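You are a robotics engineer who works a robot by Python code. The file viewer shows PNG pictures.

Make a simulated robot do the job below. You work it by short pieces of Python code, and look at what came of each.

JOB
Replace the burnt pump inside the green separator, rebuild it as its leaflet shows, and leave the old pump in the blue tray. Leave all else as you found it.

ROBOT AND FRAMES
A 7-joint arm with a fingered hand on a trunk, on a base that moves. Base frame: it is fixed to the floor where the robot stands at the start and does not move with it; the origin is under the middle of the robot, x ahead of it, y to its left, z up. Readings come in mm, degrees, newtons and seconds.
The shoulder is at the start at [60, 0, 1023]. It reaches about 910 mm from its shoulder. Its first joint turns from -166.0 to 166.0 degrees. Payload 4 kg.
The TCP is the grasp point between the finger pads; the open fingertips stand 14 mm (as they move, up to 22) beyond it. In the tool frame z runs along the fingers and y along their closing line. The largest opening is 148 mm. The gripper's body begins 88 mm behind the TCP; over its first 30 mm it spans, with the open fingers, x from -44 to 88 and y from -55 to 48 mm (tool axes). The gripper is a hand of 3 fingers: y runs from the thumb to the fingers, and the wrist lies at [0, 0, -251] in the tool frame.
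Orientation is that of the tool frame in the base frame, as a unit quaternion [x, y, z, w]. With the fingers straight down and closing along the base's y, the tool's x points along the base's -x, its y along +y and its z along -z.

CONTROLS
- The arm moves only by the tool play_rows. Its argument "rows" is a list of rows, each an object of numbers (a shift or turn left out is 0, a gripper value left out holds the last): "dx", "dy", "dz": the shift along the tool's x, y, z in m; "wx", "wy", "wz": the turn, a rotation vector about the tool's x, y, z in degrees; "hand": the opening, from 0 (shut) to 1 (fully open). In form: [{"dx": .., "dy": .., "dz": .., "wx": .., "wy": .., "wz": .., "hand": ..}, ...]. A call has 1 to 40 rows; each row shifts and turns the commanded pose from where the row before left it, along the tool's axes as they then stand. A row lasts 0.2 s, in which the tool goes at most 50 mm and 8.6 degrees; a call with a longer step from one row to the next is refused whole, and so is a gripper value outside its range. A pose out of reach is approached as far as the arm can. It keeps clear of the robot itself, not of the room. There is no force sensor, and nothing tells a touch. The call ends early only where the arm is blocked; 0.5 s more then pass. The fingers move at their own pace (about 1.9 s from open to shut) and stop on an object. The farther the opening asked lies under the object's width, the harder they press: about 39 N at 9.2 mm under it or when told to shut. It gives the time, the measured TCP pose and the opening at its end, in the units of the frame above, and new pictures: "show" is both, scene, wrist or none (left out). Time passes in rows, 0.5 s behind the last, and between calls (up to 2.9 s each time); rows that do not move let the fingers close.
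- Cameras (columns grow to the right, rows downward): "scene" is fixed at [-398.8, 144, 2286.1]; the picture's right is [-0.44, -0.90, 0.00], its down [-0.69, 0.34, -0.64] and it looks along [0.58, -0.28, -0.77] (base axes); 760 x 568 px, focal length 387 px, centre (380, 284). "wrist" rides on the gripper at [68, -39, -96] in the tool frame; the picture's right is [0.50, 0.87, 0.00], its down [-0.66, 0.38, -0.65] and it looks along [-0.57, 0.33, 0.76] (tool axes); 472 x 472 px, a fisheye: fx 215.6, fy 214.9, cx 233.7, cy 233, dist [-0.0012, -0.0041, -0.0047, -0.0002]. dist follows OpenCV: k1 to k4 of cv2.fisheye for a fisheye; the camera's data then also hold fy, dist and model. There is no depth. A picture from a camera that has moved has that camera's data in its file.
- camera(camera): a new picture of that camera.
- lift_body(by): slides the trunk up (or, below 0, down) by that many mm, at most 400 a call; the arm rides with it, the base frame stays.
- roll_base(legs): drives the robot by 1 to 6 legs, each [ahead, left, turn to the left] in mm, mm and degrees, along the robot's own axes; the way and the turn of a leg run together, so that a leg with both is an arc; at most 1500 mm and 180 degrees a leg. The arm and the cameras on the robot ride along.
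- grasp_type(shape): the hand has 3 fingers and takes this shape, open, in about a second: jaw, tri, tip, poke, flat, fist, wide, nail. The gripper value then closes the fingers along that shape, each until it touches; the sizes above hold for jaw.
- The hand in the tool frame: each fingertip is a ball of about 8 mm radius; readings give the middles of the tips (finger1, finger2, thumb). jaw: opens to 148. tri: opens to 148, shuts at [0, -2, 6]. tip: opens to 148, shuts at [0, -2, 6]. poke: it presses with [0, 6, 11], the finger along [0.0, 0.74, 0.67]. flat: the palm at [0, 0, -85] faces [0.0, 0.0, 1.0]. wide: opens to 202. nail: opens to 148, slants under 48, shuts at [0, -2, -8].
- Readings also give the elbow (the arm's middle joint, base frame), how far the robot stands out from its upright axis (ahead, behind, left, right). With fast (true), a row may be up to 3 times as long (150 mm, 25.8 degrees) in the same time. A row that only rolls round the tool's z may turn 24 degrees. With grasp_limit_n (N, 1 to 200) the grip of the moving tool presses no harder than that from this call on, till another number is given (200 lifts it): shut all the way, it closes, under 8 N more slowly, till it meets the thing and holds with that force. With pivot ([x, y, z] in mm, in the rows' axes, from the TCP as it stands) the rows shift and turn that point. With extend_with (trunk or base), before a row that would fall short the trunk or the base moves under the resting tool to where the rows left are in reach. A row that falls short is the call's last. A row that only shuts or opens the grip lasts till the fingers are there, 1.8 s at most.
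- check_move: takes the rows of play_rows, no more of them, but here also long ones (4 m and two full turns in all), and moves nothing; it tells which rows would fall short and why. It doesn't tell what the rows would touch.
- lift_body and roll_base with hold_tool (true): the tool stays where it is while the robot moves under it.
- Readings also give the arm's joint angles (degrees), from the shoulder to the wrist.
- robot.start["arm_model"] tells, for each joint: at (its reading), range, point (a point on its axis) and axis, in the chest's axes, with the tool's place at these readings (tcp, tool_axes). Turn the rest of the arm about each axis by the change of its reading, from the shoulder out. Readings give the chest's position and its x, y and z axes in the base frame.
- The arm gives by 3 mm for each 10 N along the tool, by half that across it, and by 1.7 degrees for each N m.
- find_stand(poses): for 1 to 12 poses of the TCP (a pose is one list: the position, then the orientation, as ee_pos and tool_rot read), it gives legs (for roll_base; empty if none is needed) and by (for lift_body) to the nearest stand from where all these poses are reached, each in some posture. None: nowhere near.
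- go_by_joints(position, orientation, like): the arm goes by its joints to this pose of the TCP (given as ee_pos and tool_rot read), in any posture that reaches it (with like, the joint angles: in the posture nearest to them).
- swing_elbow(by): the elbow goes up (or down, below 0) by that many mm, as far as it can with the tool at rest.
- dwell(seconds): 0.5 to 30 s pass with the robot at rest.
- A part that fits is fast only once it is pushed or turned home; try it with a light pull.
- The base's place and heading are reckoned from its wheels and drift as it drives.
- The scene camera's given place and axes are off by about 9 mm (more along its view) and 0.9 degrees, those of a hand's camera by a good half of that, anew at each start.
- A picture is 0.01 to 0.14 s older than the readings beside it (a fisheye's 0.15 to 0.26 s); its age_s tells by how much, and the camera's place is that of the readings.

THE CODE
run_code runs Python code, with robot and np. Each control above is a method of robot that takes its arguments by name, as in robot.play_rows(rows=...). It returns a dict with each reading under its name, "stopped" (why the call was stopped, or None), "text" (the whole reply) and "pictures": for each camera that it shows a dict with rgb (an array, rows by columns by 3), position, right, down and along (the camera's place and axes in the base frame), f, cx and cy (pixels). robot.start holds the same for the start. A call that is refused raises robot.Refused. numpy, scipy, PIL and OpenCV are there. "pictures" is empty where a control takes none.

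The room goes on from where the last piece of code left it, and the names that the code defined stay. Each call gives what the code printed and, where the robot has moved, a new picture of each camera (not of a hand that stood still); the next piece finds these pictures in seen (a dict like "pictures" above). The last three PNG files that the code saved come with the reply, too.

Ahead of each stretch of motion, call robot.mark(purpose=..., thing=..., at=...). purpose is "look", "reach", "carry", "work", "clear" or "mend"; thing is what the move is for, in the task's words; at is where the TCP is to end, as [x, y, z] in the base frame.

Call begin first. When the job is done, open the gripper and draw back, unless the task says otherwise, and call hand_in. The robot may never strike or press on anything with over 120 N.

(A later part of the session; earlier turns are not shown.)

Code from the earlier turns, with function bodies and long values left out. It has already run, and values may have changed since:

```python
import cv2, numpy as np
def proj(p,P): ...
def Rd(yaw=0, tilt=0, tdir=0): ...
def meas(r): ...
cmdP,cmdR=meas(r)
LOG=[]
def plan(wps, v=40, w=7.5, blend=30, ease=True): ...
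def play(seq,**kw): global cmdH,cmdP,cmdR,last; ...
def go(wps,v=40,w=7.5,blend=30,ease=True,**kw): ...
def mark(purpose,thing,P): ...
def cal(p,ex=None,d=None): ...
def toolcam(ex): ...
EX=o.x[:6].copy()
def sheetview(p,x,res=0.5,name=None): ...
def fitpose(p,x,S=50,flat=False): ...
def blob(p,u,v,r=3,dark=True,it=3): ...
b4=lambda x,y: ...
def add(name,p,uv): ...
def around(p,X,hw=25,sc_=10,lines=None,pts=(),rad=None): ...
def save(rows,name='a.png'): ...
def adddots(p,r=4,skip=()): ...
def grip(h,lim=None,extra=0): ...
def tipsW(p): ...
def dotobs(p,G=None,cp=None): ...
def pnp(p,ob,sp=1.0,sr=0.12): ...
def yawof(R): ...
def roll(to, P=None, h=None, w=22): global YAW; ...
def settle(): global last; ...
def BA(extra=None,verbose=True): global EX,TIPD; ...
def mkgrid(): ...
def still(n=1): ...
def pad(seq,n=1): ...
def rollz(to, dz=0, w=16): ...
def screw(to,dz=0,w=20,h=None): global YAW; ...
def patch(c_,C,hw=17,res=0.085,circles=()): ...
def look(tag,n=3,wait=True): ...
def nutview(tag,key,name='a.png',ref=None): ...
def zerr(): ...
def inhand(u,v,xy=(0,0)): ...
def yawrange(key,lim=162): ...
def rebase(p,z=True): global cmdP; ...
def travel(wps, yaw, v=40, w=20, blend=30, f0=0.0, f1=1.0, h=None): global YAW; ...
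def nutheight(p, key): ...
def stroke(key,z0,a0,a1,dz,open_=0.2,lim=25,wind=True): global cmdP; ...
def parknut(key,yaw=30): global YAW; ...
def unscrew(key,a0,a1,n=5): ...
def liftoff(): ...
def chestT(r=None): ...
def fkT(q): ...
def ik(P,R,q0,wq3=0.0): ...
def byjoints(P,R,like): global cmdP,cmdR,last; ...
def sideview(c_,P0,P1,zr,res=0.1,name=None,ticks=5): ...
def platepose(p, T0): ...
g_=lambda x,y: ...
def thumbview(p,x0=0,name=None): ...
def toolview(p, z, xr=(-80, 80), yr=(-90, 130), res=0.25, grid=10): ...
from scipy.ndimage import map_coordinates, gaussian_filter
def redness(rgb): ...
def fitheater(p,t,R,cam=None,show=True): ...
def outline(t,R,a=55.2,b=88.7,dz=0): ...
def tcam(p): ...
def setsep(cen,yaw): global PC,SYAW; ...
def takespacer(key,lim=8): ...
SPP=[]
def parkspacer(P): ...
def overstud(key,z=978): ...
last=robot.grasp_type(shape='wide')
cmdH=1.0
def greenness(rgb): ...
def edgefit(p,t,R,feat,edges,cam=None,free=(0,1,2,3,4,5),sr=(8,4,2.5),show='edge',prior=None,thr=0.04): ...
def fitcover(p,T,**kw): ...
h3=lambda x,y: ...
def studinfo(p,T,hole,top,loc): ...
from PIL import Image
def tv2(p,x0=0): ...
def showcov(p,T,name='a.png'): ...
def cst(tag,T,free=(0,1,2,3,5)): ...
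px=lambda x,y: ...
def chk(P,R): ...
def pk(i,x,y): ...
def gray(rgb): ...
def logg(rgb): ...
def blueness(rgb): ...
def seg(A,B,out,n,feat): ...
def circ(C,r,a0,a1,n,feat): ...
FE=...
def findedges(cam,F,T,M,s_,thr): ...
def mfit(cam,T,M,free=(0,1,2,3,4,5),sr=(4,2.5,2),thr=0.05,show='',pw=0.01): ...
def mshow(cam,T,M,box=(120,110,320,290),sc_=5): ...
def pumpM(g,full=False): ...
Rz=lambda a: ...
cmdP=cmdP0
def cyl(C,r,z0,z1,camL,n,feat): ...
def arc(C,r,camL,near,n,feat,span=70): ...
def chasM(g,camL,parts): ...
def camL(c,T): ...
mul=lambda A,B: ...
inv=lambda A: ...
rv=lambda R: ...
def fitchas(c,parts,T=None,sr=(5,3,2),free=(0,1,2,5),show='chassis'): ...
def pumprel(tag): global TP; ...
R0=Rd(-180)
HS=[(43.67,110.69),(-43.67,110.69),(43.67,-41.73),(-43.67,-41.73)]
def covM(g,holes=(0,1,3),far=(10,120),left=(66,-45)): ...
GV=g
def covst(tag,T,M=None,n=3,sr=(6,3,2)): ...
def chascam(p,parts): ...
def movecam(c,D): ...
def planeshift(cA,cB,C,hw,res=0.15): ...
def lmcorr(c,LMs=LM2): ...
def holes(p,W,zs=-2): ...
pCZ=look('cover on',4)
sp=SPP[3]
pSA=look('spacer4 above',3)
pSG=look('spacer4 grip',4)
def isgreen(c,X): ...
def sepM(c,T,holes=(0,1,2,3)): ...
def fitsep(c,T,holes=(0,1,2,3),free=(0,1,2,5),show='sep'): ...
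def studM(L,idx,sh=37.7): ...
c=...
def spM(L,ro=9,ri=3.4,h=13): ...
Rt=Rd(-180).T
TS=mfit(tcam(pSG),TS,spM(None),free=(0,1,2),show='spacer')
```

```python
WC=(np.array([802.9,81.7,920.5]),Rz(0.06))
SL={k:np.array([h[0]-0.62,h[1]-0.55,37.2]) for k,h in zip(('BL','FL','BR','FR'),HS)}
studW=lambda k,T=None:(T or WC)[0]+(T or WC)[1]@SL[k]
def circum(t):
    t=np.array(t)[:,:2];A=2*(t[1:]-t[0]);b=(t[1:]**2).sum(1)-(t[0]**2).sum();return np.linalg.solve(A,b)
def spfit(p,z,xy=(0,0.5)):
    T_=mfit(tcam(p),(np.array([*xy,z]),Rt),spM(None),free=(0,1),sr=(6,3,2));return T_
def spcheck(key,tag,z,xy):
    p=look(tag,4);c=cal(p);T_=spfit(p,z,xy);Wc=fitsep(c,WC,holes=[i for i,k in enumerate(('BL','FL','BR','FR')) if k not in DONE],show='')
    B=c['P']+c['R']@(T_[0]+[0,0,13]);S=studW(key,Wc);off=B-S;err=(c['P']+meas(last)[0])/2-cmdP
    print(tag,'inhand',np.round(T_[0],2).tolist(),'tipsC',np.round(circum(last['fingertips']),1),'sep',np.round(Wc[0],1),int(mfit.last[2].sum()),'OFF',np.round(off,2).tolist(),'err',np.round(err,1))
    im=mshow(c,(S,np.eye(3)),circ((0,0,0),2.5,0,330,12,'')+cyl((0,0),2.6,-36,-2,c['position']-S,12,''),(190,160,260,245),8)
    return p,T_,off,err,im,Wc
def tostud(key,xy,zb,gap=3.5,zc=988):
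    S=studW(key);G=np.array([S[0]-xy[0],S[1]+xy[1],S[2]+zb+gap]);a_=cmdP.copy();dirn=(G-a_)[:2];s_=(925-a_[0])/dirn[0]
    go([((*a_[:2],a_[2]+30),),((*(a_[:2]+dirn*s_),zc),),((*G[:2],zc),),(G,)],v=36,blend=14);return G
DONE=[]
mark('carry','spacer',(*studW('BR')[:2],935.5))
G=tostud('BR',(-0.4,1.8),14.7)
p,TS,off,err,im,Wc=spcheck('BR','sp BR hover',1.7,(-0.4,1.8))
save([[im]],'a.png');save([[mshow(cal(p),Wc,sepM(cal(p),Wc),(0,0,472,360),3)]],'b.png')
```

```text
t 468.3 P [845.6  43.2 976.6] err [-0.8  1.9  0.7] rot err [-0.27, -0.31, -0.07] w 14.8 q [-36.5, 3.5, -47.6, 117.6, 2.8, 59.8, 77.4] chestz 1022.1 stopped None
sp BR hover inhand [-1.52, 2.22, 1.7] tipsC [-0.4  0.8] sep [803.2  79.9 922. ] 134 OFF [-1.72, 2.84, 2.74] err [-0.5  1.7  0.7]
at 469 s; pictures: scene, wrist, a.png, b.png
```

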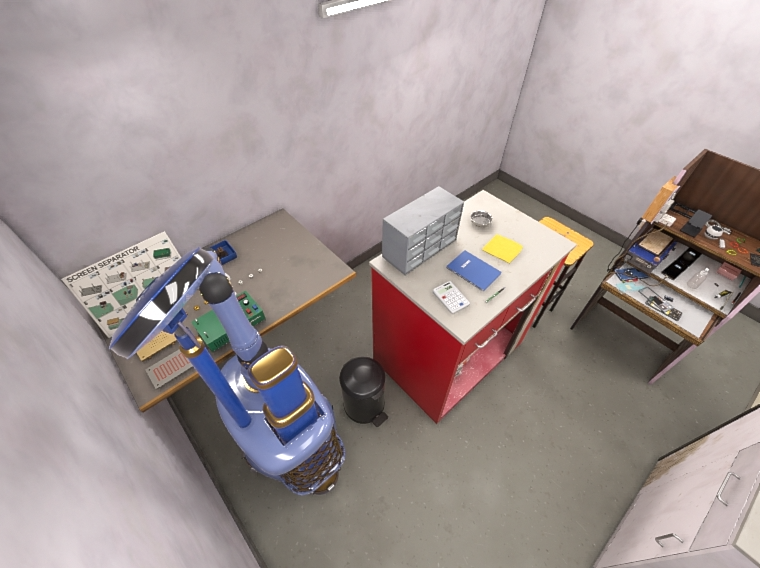

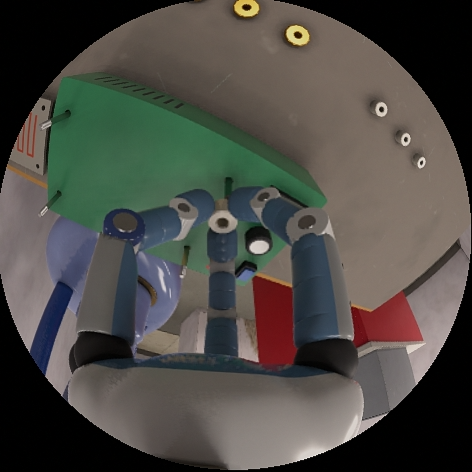

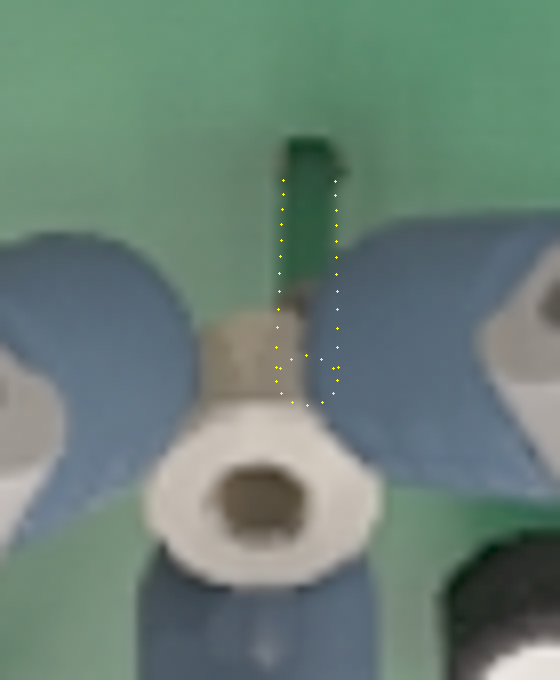

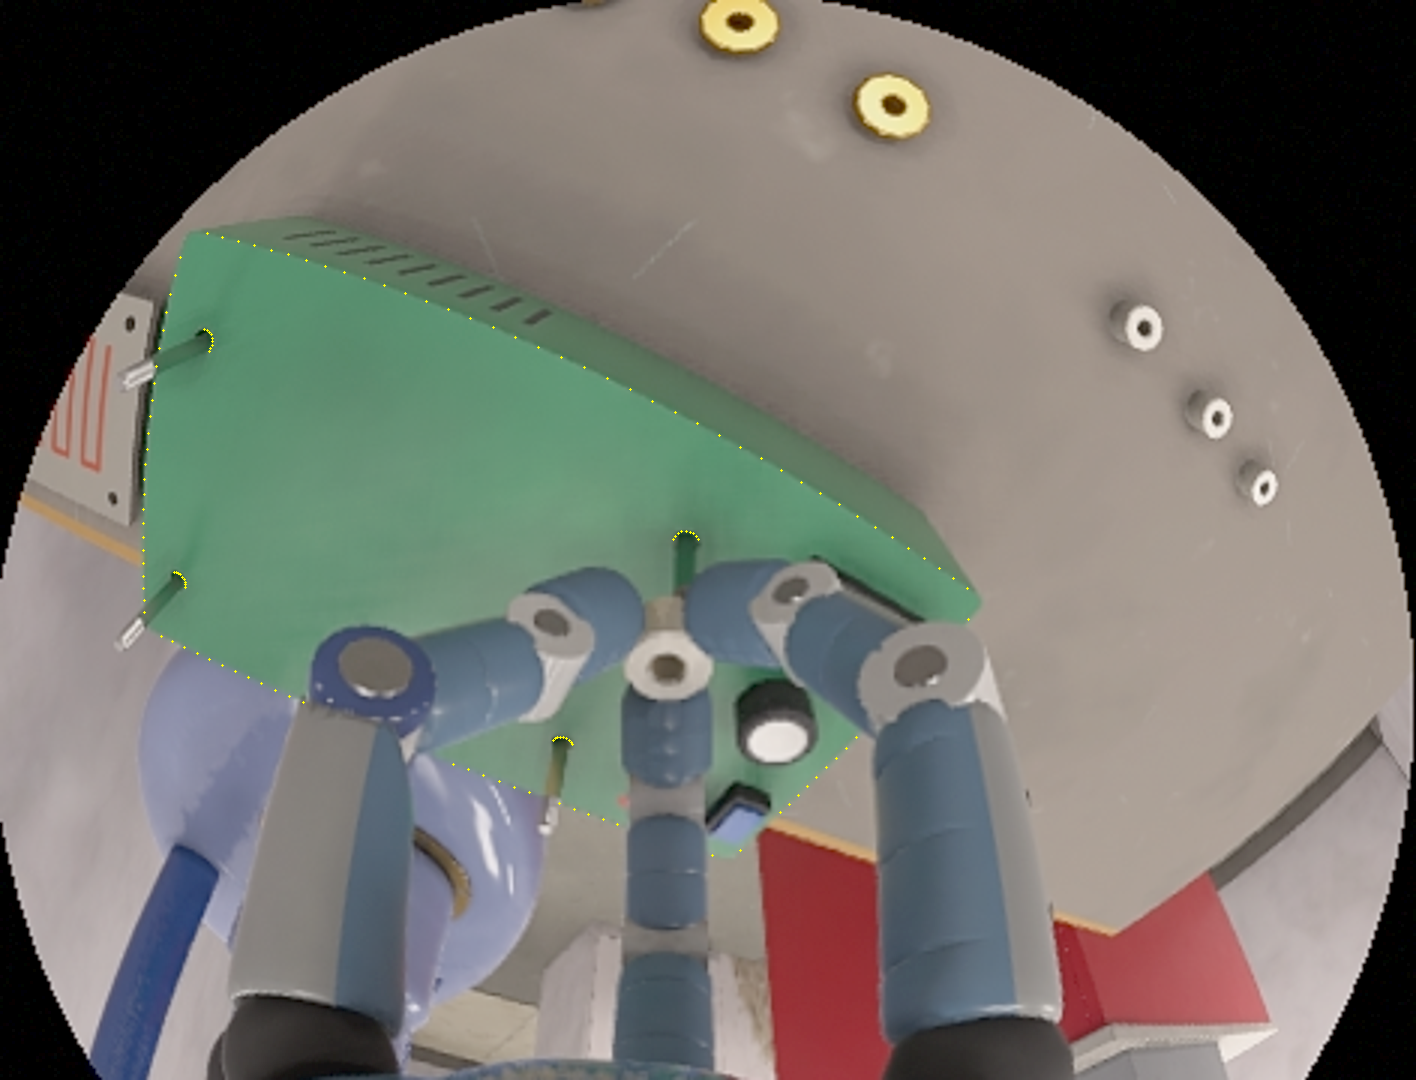

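```python
def spcheck(key,tag,z,xy,wt=0.55):
    p=look(tag,4);c=cal(p);T_=spfit(p,z,xy);Wc=fitsep(c,WC,holes=[i for i,k in enumerate(('BL','FL','BR','FR')) if k not in DONE],show='')
    tcn=circum(last['fingertips']);d=T_[0]-toolcam(EX)['position'];al=d[:2]/np.linalg.norm(d[:2]);sh=(tcn-T_[0][:2])@al*wt;X=T_[0]+d/np.linalg.norm(d[:2])*sh
    B=c['P']+c['R']@(X+[0,0,13]);S=studW(key,Wc);off=B-S;err=(c['P']+meas(last)[0])/2-cmdP
    print(tag,'ray',np.round(T_[0],2).tolist(),'inhand',np.round(X,2).tolist(),'tipsC',np.round(tcn,1),'sep',np.round(Wc[0],1),int(mfit.last[2].sum()),'OFF',np.round(off,2).tolist(),'err',np.round(err,1))
    im=mshow(c,(S,np.eye(3)),circ((0,0,0),2.5,0,330,12,'')+cyl((0,0),2.6,-36,-2,c['position']-S,12,'')+circ(off,9,-30,90,12,'')+circ(off+[0,0,13],9,0,345,24,''),(190,160,260,245),8)
    return p,T_,off,err,im,Wc
play([(cmdP+[0.75,-2.55,-1],cmdR,0)])
p,TS,off,err,im,Wc=spcheck('BR','sp BR hover2',1.7,(-1.2,2))
save([[im]],'a.png')
```

```text
t 469.4 P [847.7  40.5 975. ] err [0.5 1.8 0.1] rot err [-0.27, -0.31, -0.07] w 14.8 q [-36.0, 4.0, -47.8, 117.5, 3.3, 59.7, 76.6] chestz 1022.1 stopped None
sp BR hover2 ray [-1.52, 2.2, 1.7] inhand [-0.73, 1.82, 0.58] tipsC [-0.4  0.8] sep [803.4  80.5 921.4] 134 OFF [0.04, 1.08, 2.76] err [0.3 2.3 0.1]
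at 470 s; pictures: scene, wrist, a.png
```

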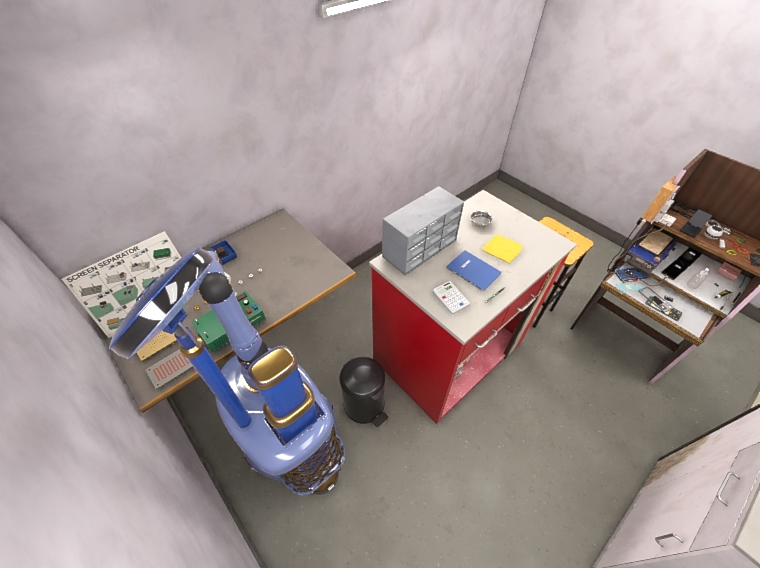

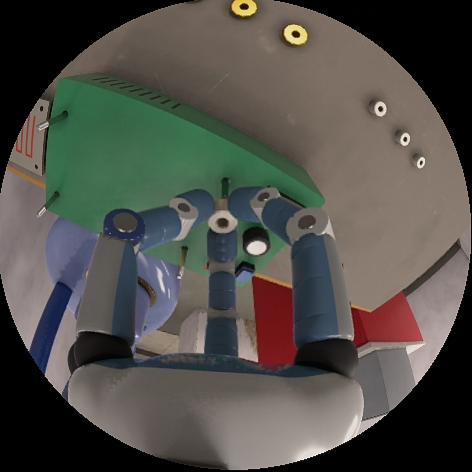

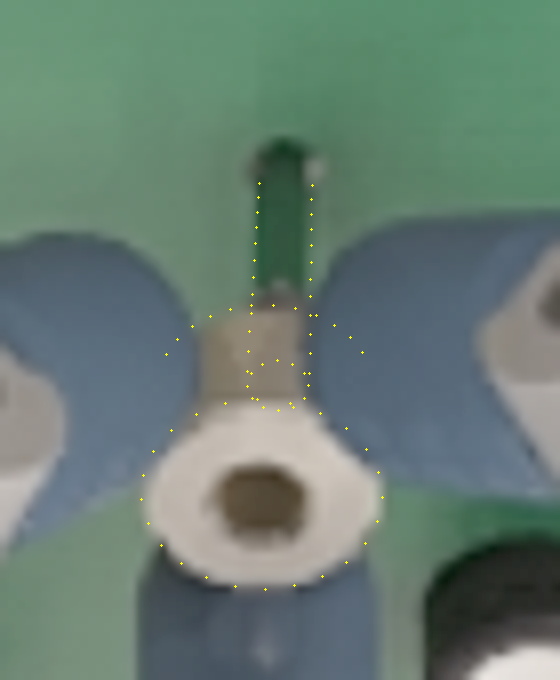

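```python
P0=cmdP+[0,-0.7,0]
play([(P0+[0,0,z],cmdR,0) for z in (-1,-3,-5.5,-8.5)])
p,TS,off,err,im,Wc=spcheck('BR','sp BR in',1.7,(-1.2,2))
save([[im]],'a.png')
```

```text
t 470.9 P [847.8  40.1 966.6] err [0.6 2.1 0.2] rot err [-0.14, -0.21, -0.07] w 14.8 q [-35.4, 5.1, -47.8, 118.2, 4.3, 58.2, 75.4] chestz 1022.1 stopped None
sp BR in ray [-1.57, 2.43, 1.7] inhand [-0.7, 2.0, 0.48] tipsC [-0.4  0.8] sep [803.7  80.6 921.2] 129 OFF [0.51, -0.75, -5.63] err [0.8 1.8 0.2]
at 471 s; pictures: scene, wrist, a.png
```

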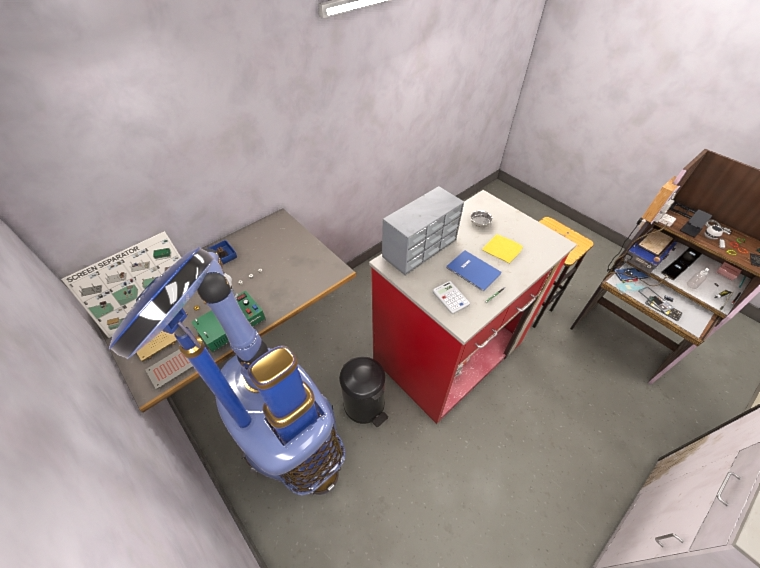

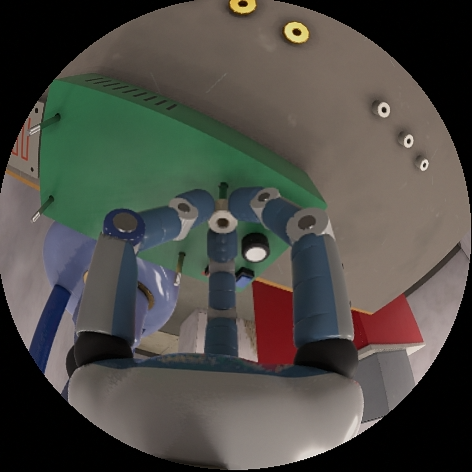

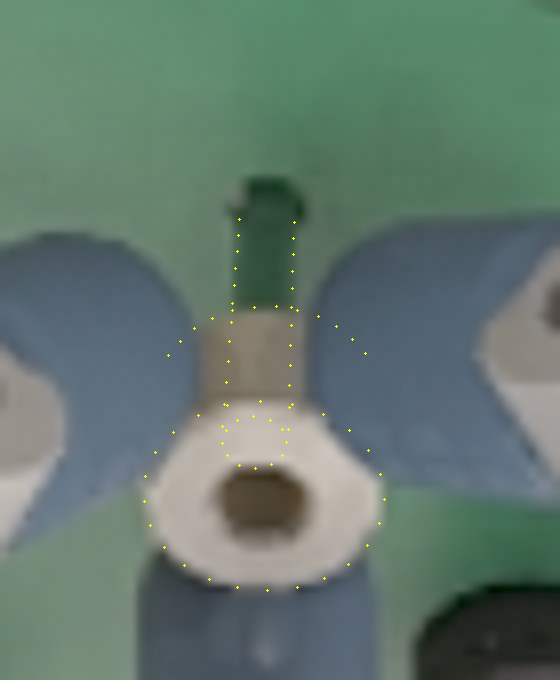

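```python
def seatspacer(key,off):
    zt=cmdP[2]-(37.2+off[2])+0.2
    go([((cmdP[0],cmdP[1],zt),)],v=10)
    mark('clear','spacer',(cmdP[0],cmdP[1],985));grip(0.16);DONE.append(key)
def fetchspacer(sp):
    mark('reach','spacer',(*sp,864.3));a_=cmdP.copy();dirn=np.array(sp)-a_[:2];s_=(915-a_[0])/dirn[0]
    go([((*a_[:2],985),),((*(a_[:2]+dirn*s_),985),),((*sp,900),),((*sp,872),)],v=38,blend=12)
    go([((*sp,864.3),)],v=8)
    grip(0,8);p=look('spacer grip',2);T_=spfit(p,1.3);print('inhand',np.round(T_[0],2),circum(last['fingertips']),last['fingertips'],cal(p)['P'])
    assert 12<np.hypot(*np.array(last['fingertips'])[:,:2].T).mean()<18
    return p,(T_[0][:2]+circum(last['fingertips']))/2
seatspacer('BR',off)
p,xy=fetchspacer((993.2,-68.7))
mark('carry','spacer',(*studW('FR')[:2],935.5))
WC=(np.array([803.2,80.8,921.]),Rz(0.06))
G=tostud('FR',xy,14,gap=3.5)
p,TS,off,err,im,Wc=spcheck('FR','sp FR hover',1.0,xy)
save([[im]],'a.png');save([[mshow(cal(p),Wc,sepM(cal(p),Wc,(0,1,3)),(0,0,472,360),3)]],'b.png')
```

```text
t 472.7 P [846.8  39.  934.6] err [-0.3  1.  -0.4] rot err [-0.14, -0.21, -0.07] w 14.9 q [-33.6, 8.6, -47.2, 121.2, 7.8, 53.0, 72.0] chestz 1022.1 stopped None
t 474.2 P [846.9  38.9 934.6] err [-0.2  0.9 -0.4] rot err [-0.14, -0.21, -0.07] w 36.3 q [-33.6, 8.6, -47.2, 121.3, 7.8, 52.9, 72.0] chestz 1022.0 stopped None
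tips [[18.3, 10.1, 4.1], [-20.7, 12.1, 3.7], [0.2, -23.7, 4.7]] r [20.9 24.  23.7] mid [-0.7 -0.5  4.2]
t 476.5 P [994.  -65.9 871.1] err [ 0.8  2.8 -0.9] rot err [-0.14, -0.21, -0.07] w 32.9 q [-7.7, 43.0, -40.5, 87.1, 30.3, 61.1, 50.0] chestz 1022.2 stopped None
t 477.2 P [993.1 -68.  864. ] err [-0.1  0.7 -0.3] rot err [-0.03, -0.23, -0.07] w 33.2 q [-7.3, 43.5, -40.0, 87.3, 30.6, 60.4, 49.6] chestz 1022.3 stopped None
t 477.9 P [992.8 -66.7 864.7] err [-0.4  2.   0.4] rot err [-0.02, -0.11, -0.07] w 20.6 q [-7.3, 43.4, -40.0, 87.4, 30.7, 60.4, 49.6] chestz 1022.2 stopped None
tips [[17.1, 10.0, 5.4], [-15.5, 8.8, 6.4], [-0.5, -17.2, 6.1]] r [19.8 17.8 17.2] mid [0.4 0.5 6. ]
inhand [0.6 3.2 1.3] [1.6 2.7] [[15.2, 9.6, 7.0], [-12.8, 7.7, 5.8], [-0.1, -12.5, 7.8]] [993.  -66.5 865.6]
t 481.1 P [759.2  40.9 976.9] err [ 1.3 -0.5  1.2] rot err [-0.16, -0.32, 0.04] w 13.9 q [-36.7, -16.8, -42.4, 132.3, -13.1, 60.7, 91.9] chestz 1022.4 stopped None
sp FR hover ray [1.71, 3.61, 1.0] inhand [2.17, 3.37, 0.32] tipsC [2.5 3. ] sep [802.6  80.4 922.4] 98 OFF [3.58, -0.66, 3.82] err [ 1.7 -0.5  1.2]
at 482 s; pictures: scene, wrist, a.png, b.png
```

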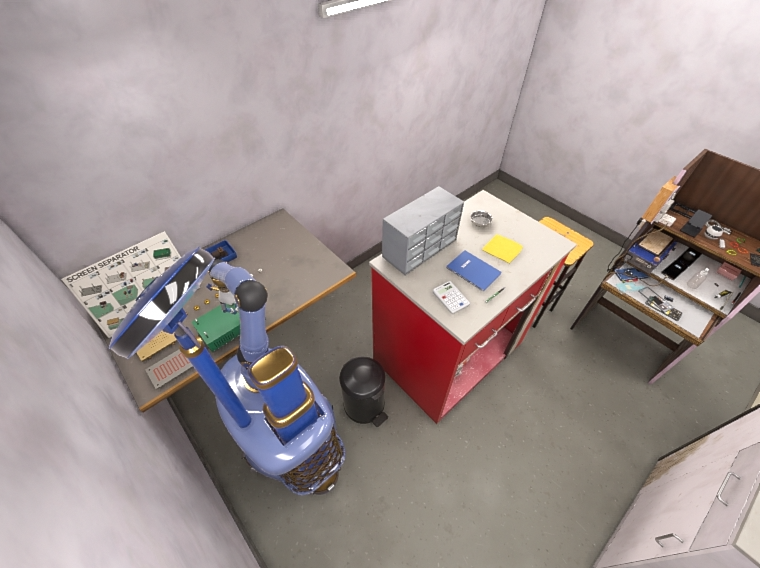

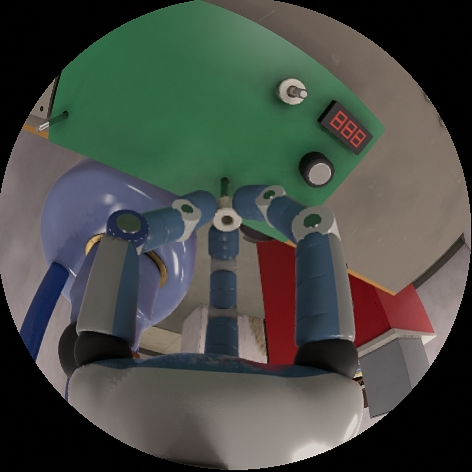

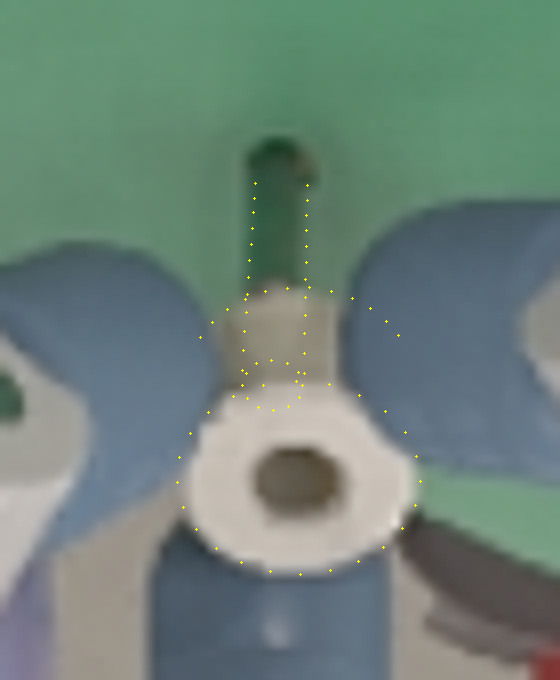

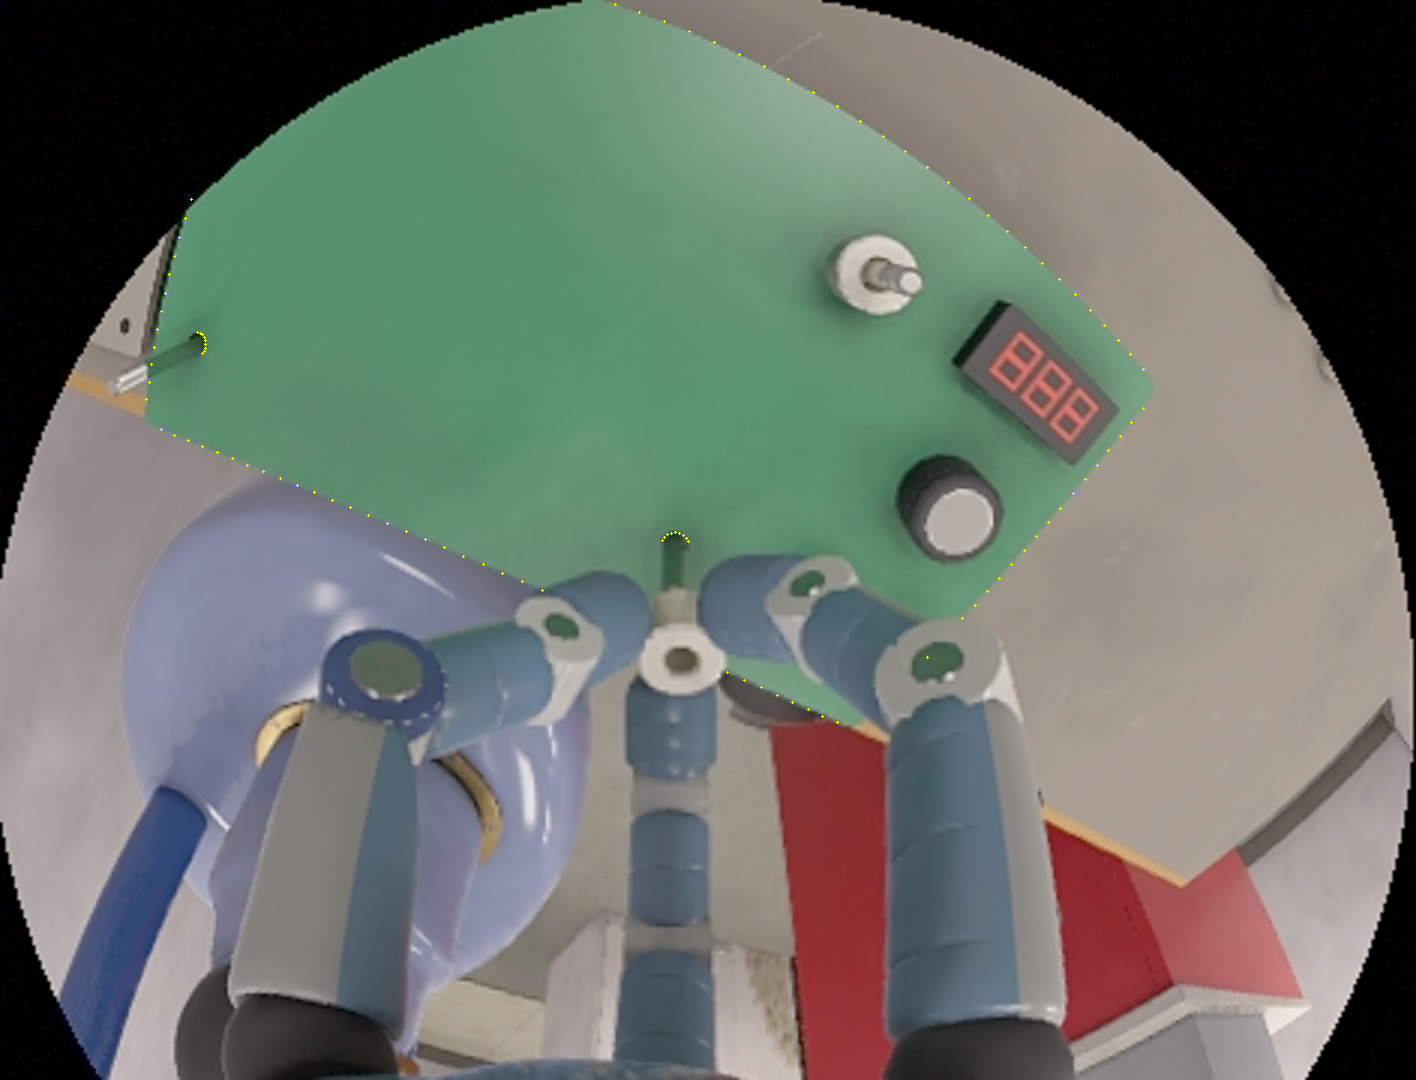

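```python
def threadspacer(key,TS,off,err):
    ims=[];x0=TS[0].copy()
    for it in range(3):
        if np.hypot(*off[:2])<1.3: break
        d=-(off[:2]-0.35*err[:2]*(np.sign(err[:2])==np.sign(off[:2])))*(1 if it==0 else 0.75)
        play([(cmdP+[*d,min(0,2.4-off[2])],cmdR,0)])
        p,TS,off,err,im,Wc=spcheck(key,'sp '+key+' hover',TS[0][2],TS[0][:2]);ims.append(im)
    assert np.hypot(*off[:2])<1.4
    P0=cmdP-[*(off[:2]*0.55),0];g_=off[2]
    play([(P0+[0,0,z],cmdR,0) for z in (min(-0.5,1.6-g_),-g_-0.3,-g_-2.8,-g_-5.5)])
    x0=TS[0].copy();p,TS,off,err,im,Wc=spcheck(key,'sp '+key+' in',TS[0][2],TS[0][:2]);ims.append(im);save([ims],'a.png')
    assert np.linalg.norm(TS[0]-x0)<1.0 and off[2]<-3.5,'not in'
    return off
off=threadspacer('FR',TS,off,err)
```

```text
t 482.0 P [755.8  42.8 974.8] err [0.9 0.9 0.5] rot err [-0.16, -0.32, 0.04] w 13.6 q [-36.4, -17.5, -41.7, 133.0, -13.5, 60.6, 92.6] chestz 1022.4 stopped None
sp FR hover ray [1.71, 3.64, 1.0] inhand [2.17, 3.39, 0.31] tipsC [2.5 3. ] sep [802.5  80.1 921.7] 97 OFF [-0.4, 1.28, 2.58] err [0.9 0.6 0.5]
t 483.2 P [756.6  41.  974.7] err [ 1.4 -0.1  0.6] rot err [-0.16, -0.32, 0.04] w 13.6 q [-36.3, -17.4, -42.0, 133.0, -13.4, 60.6, 92.2] chestz 1022.4 stopped None
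sp FR hover ray [1.38, 3.56, 1.0] inhand [1.48, 3.51, 0.86] tipsC [1.4 3.1] sep [803.2  80.3 921.8] 95 OFF [-1.0, -0.39, 1.49] err [ 1.3 -0.   0.3]
t 484.9 P [755.8  39.9 966.7] err [ 0.1 -1.4 -0.4] rot err [-0.16, -0.32, 0.04] w 12.8 q [-36.2, -16.7, -42.4, 134.0, -13.3, 58.9, 91.9] chestz 1022.4 stopped None
sp FR in ray [1.37, 2.83, 1.0] inhand [1.36, 2.83, 1.0] tipsC [0.9 1.9] sep [802.9  79.4 921. ] 94 OFF [-1.13, 0.34, -5.86] err [ 0.3 -1.2 -0.6]
at 485 s; pictures: scene, wrist, a.png
```

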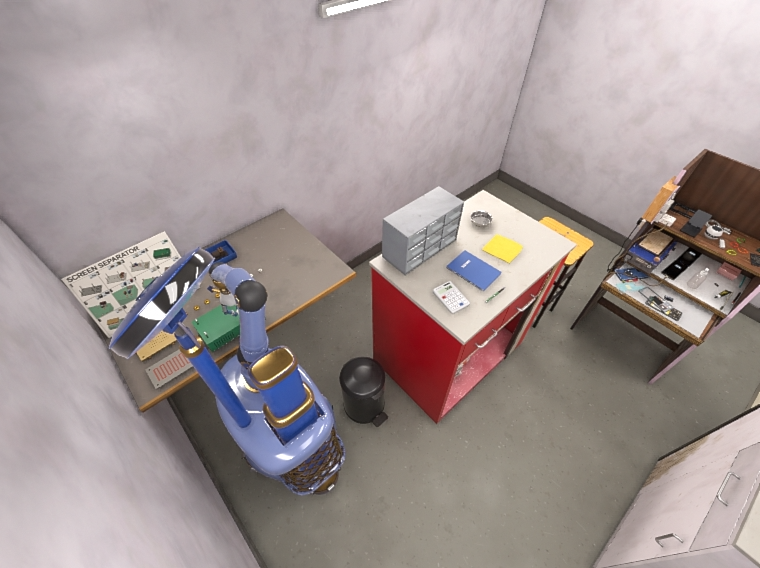

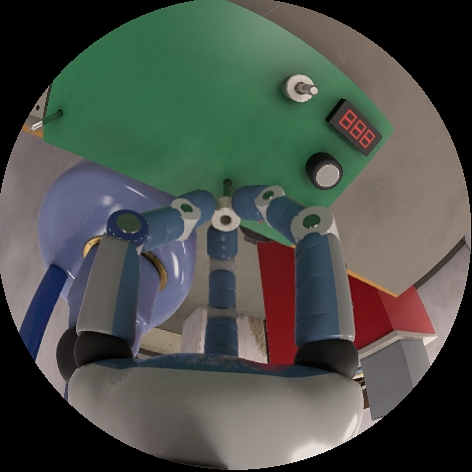

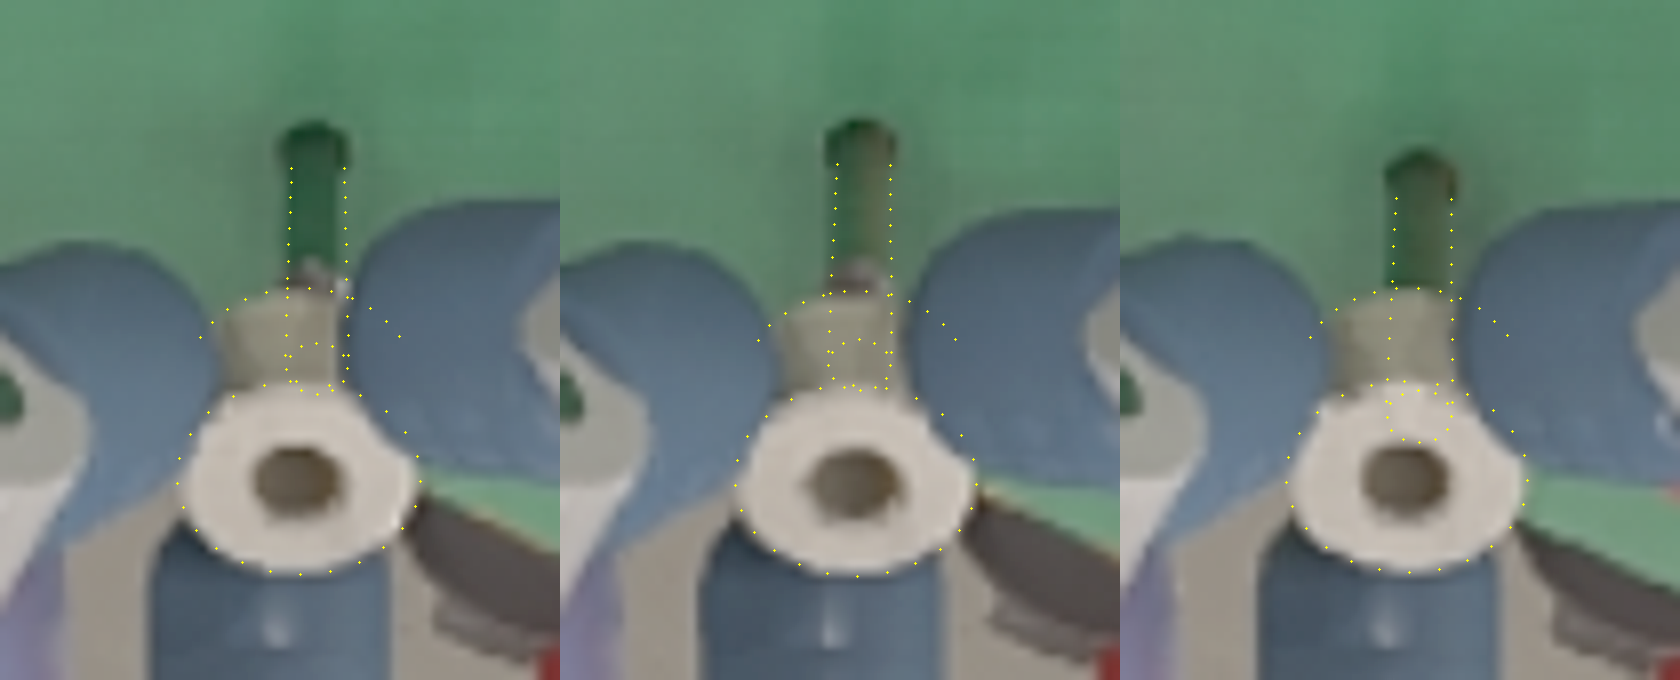

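```python
def seatspacer(key,off):
    zt=cmdP[2]-(37.2+off[2])+0.2
    go([((cmdP[0]-0.6*off[0],cmdP[1]-0.6*off[1],zt),)],v=10)
    mark('clear','spacer',(cmdP[0],cmdP[1],985));grip(0.16);DONE.append(key)
def fetchspacer(sp):
    mark('reach','spacer',(*sp,864.3));a_=cmdP.copy();dirn=np.array(sp)-a_[:2];s_=(915-a_[0])/dirn[0]
    seq=plan([((*a_[:2],985),),((*(a_[:2]+dirn*s_),985),),((*sp,905),),((*sp,876),)],v=38,blend=12)+[(np.array([*sp,z]),cmdR,cmdH) for z in (868.,864.3)]
    play(seq)
    grip(0,8);p=look('spacer grip',2);T_=spfit(p,1.0);print('inhand',np.round(T_[0],2),circum(last['fingertips']),last['fingertips'],cal(p)['P'])
    assert 12<np.hypot(*np.array(last['fingertips'])[:,:2].T).mean()<18
    return p,(T_[0][:2]+circum(last['fingertips']))/2
seatspacer('FR',off)
p,xy=fetchspacer((995,-126.3))
mark('carry','spacer',(*studW('BL')[:2],935.5))
WC=(np.array([802.9,81.0,921.]),Rz(0.06))
G=tostud('BL',xy,14,gap=3.5)
p,TS,off,err,im,Wc=spcheck('BL','sp BL hover',1.0,xy)
save([[im]],'a.png');save([[mshow(cal(p),Wc,sepM(cal(p),Wc,(0,1)),(0,0,472,360),3)]],'b.png')
```

```text
t 486.7 P [756.6  40.8 935.9] err [ 0.2 -0.3 -0.1] rot err [-0.16, -0.32, 0.04] w 12.7 q [-36.5, -12.2, -45.1, 137.2, -11.2, 51.8, 88.9] chestz 1022.5 stopped None
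t 488.2 P [756.5  40.8 935.7] err [ 0.1 -0.3 -0.3] rot err [-0.16, -0.32, 0.04] w 40.3 q [-36.5, -12.3, -45.0, 137.2, -11.2, 51.8, 89.0] chestz 1022.4 stopped None
tips [[22.8, 13.4, 5.0], [-21.3, 12.5, 5.2], [-0.6, -26.0, 4.8]] r [26.4 24.7 26. ] mid [ 0.3 -0.   5. ]
t 491.3 P [ 995.1 -126.5  865.5] err [ 0.1 -0.2  1.2] rot err [-0.16, -0.32, 0.04] w 33.3 q [-1.5, 48.3, -43.3, 80.6, 34.5, 64.4, 42.9] chestz 1022.2 stopped None
t 492.0 P [ 995.1 -126.2  865.6] err [0.1 0.1 1.3] rot err [-0.16, -0.32, 0.04] w 20.9 q [-1.5, 48.2, -43.3, 80.7, 34.5, 64.3, 42.9] chestz 1022.2 stopped None
tips [[15.0, 9.1, 6.0], [-15.9, 9.3, 6.3], [-0.5, -18.3, 6.3]] r [17.5 18.4 18.3] mid [-0.5  0.   6.2]
inhand [0.5 0.6 1. ] [-0.5  0.3] [[12.4, 8.0, 6.2], [-13.5, 8.0, 7.0], [0.1, -14.7, 6.2]] [ 994.5 -126.2  865.9]
t 495.6 P [845.  192.5 976.2] err [-0.8  0.8  0.5] rot err [-0.27, -0.31, 0.04] w 16.4 q [-63.5, 5.2, -51.0, 116.6, 4.3, 60.0, 100.4] chestz 1022.2 stopped None
sp BL hover ray [-0.27, 1.08, 1.0] inhand [-0.02, 0.96, 0.64] tipsC [-0.3 -0.1] sep [803.9  81.8 921.7] 100 OFF [-1.21, -0.44, 3.91] err [-0.4  0.8  0.7]
at 496 s; pictures: scene, wrist, a.png, b.png
```

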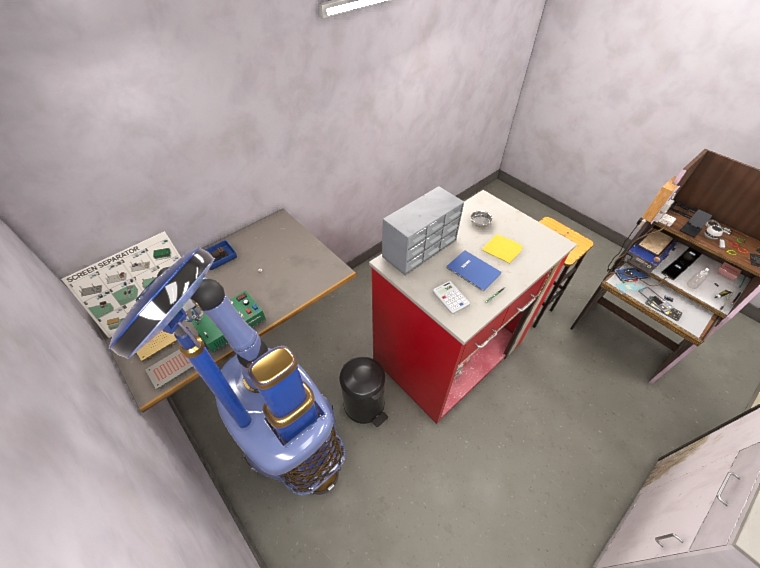

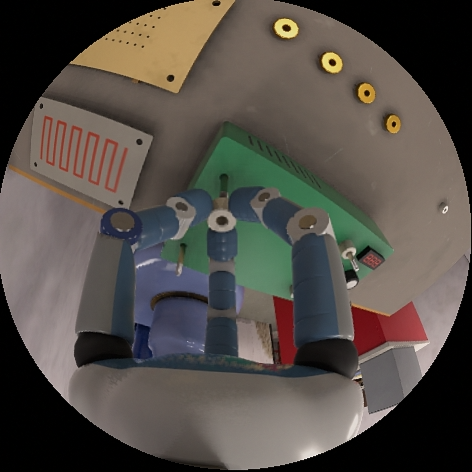

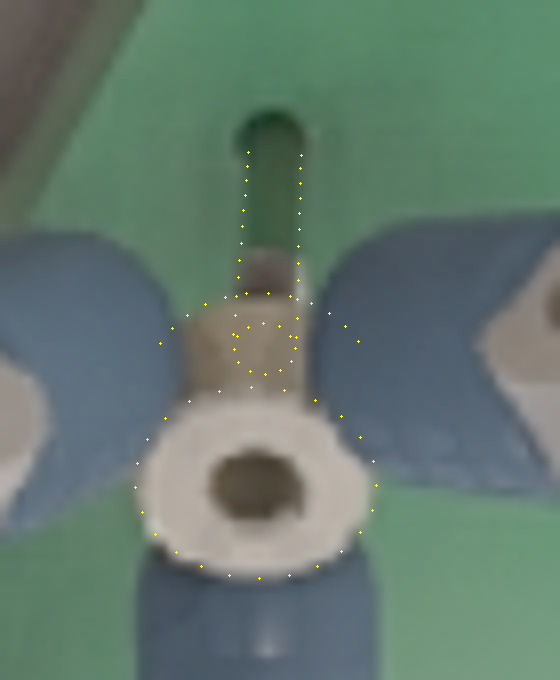

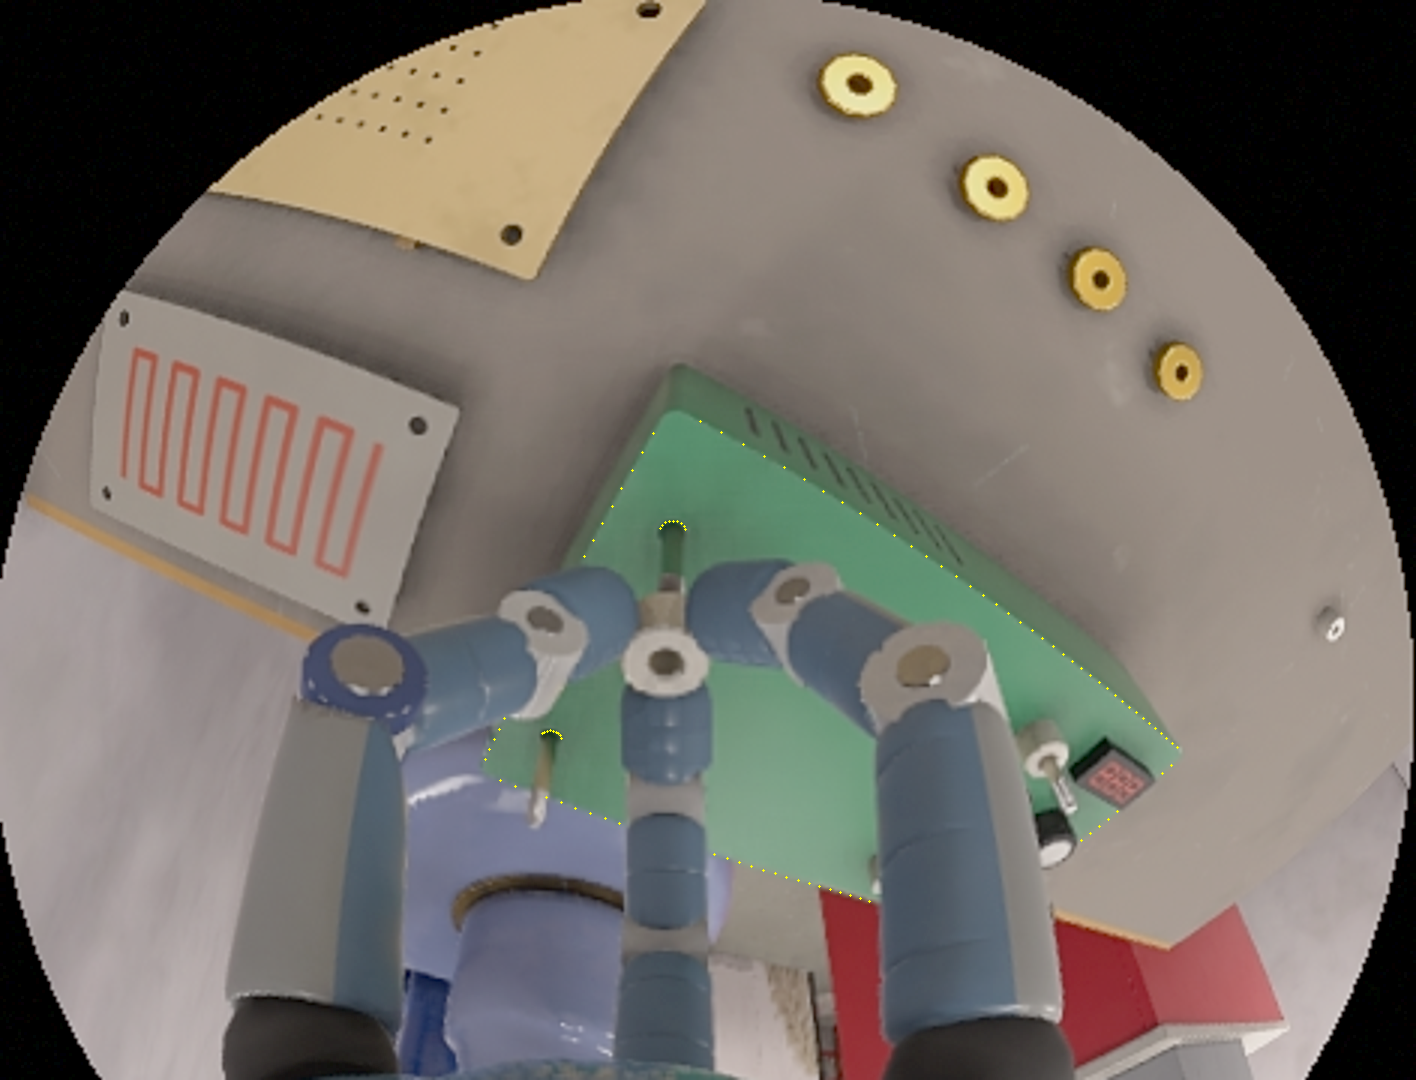

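```python
pBLH=p
off=threadspacer('BL',TS,off,err)
```

```text
t 497.2 P [846.  192.9 965.1] err [-0.6  1.  -1.2] rot err [-0.13, -0.1, 0.04] w 16.4 q [-62.6, 6.6, -50.8, 117.5, 5.8, 58.3, 98.8] chestz 1022.2 stopped None
sp BL in ray [-0.32, 1.08, 1.0] inhand [-0.04, 0.95, 0.61] tipsC [-0.3 -0.1] sep [803.2  82.2 920.8] 96 OFF [0.11, -0.89, -6.57] err [-0.5  0.7 -1.2]
at 498 s; pictures: scene, wrist, a.png
```

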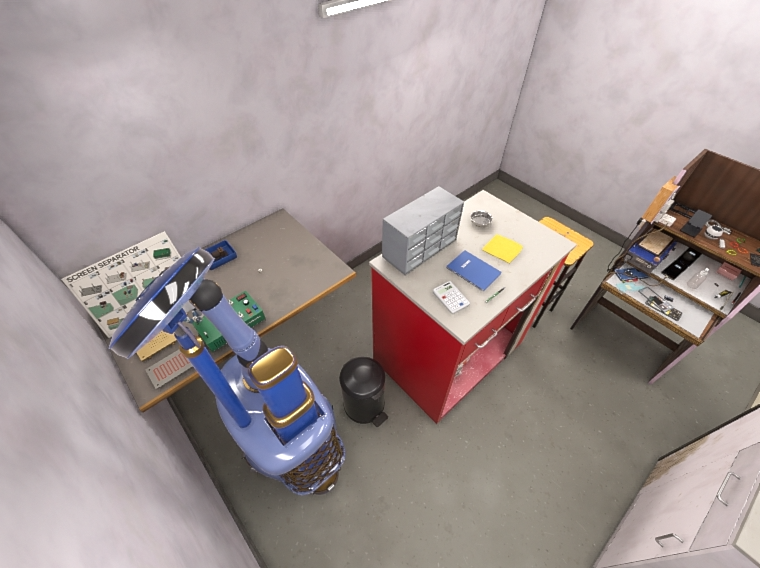

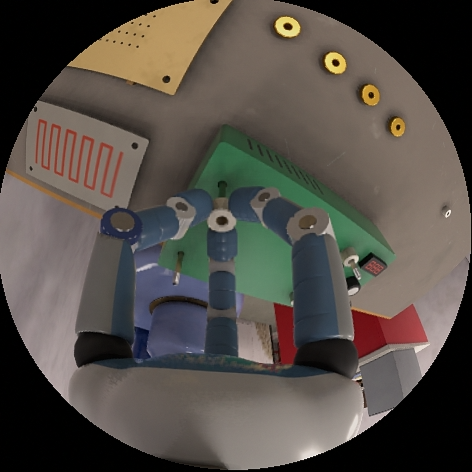

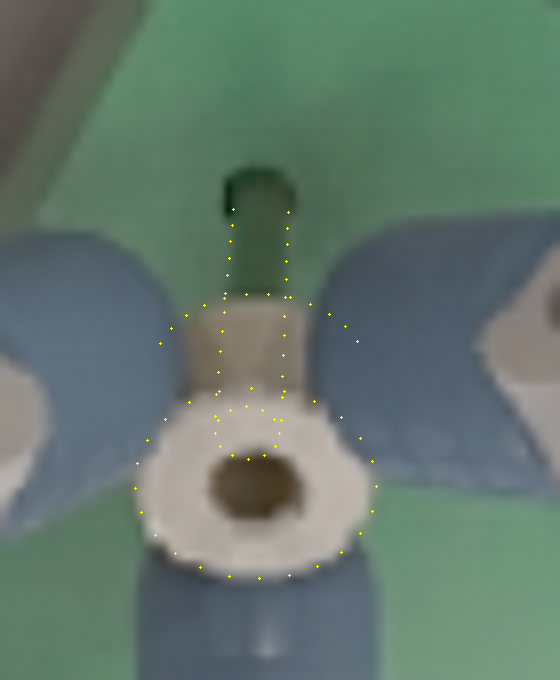

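```python
seatspacer('BL',off)
p,xy=fetchspacer((996.3,-180.3))
mark('carry','spacer',(*studW('FL')[:2],935.5))
WC=(np.array([802.7,81.5,921.]),Rz(0.06))
G=tostud('FL',xy,14,gap=3.5)
p,TS,off,err,im,Wc=spcheck('FL','sp FL hover',1.0,xy)
save([[im]],'a.png');save([[mshow(cal(p),Wc,sepM(cal(p),Wc,(1,)),(0,0,472,360),3)]],'b.png')
```

```text
t 499.0 P [847.2 192.9 935.8] err [ 0.8  0.5 -0.1] rot err [-0.14, -0.21, 0.04] w 16.4 q [-60.5, 10.3, -49.8, 120.3, 9.5, 53.3, 95.4] chestz 1022.3 stopped None
t 500.5 P [847.1 192.9 936. ] err [0.7 0.4 0.1] rot err [-0.14, -0.21, 0.04] w 37.4 q [-60.6, 10.2, -49.8, 120.3, 9.4, 53.3, 95.5] chestz 1022.2 stopped None
tips [[24.4, 13.9, 4.7], [-23.1, 13.1, 4.8], [0.7, -23.3, 6.1]] r [28.1 26.6 23.3] mid [0.7 1.2 5.2]
t 504.2 P [ 996.1 -179.8  864. ] err [-0.2  0.5 -0.3] rot err [-0.14, -0.21, 0.04] w 32.7 q [6.1, 52.7, -43.3, 71.8, 35.8, 68.5, 39.5] chestz 1022.2 stopped None
t 505.5 P [ 995.9 -179.4  863.9] err [-0.4  0.9 -0.4] rot err [-0.16, -0.32, -0.07] w 13.9 q [6.0, 52.6, -43.3, 72.2, 35.9, 68.2, 39.4] chestz 1022.1 stopped None
tips [[12.4, 7.5, 6.2], [-12.2, 6.1, 5.9], [0.0, -15.2, 5.8]] r [14.5 13.6 15.2] mid [ 0.1 -0.5  6. ]
inhand [-0.2 -0.   1. ] [-0.  -1.1] [[10.9, 7.9, 6.5], [-12.2, 6.1, 5.9], [0.0, -15.2, 5.8]] [ 996.1 -180.2  864.9]
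t 509.7 P [759.3 191.9 974.2] err [ 0.9  0.9 -1.5] rot err [-0.26, -0.2, -0.07] w 13.8 q [-59.5, -13.1, -35.3, 131.2, -9.1, 59.8, 119.5] chestz 1022.7 stopped None
sp FL hover ray [0.19, -0.53, 1.0] inhand [0.41, -0.63, 0.69] tipsC [ 0.5 -0.8] sep [803.2  82.3 920.6] 93 OFF [0.82, 0.01, 2.85] err [ 0.7  0.8 -1.6]
at 510 s; pictures: scene, wrist, a.png, b.png
```

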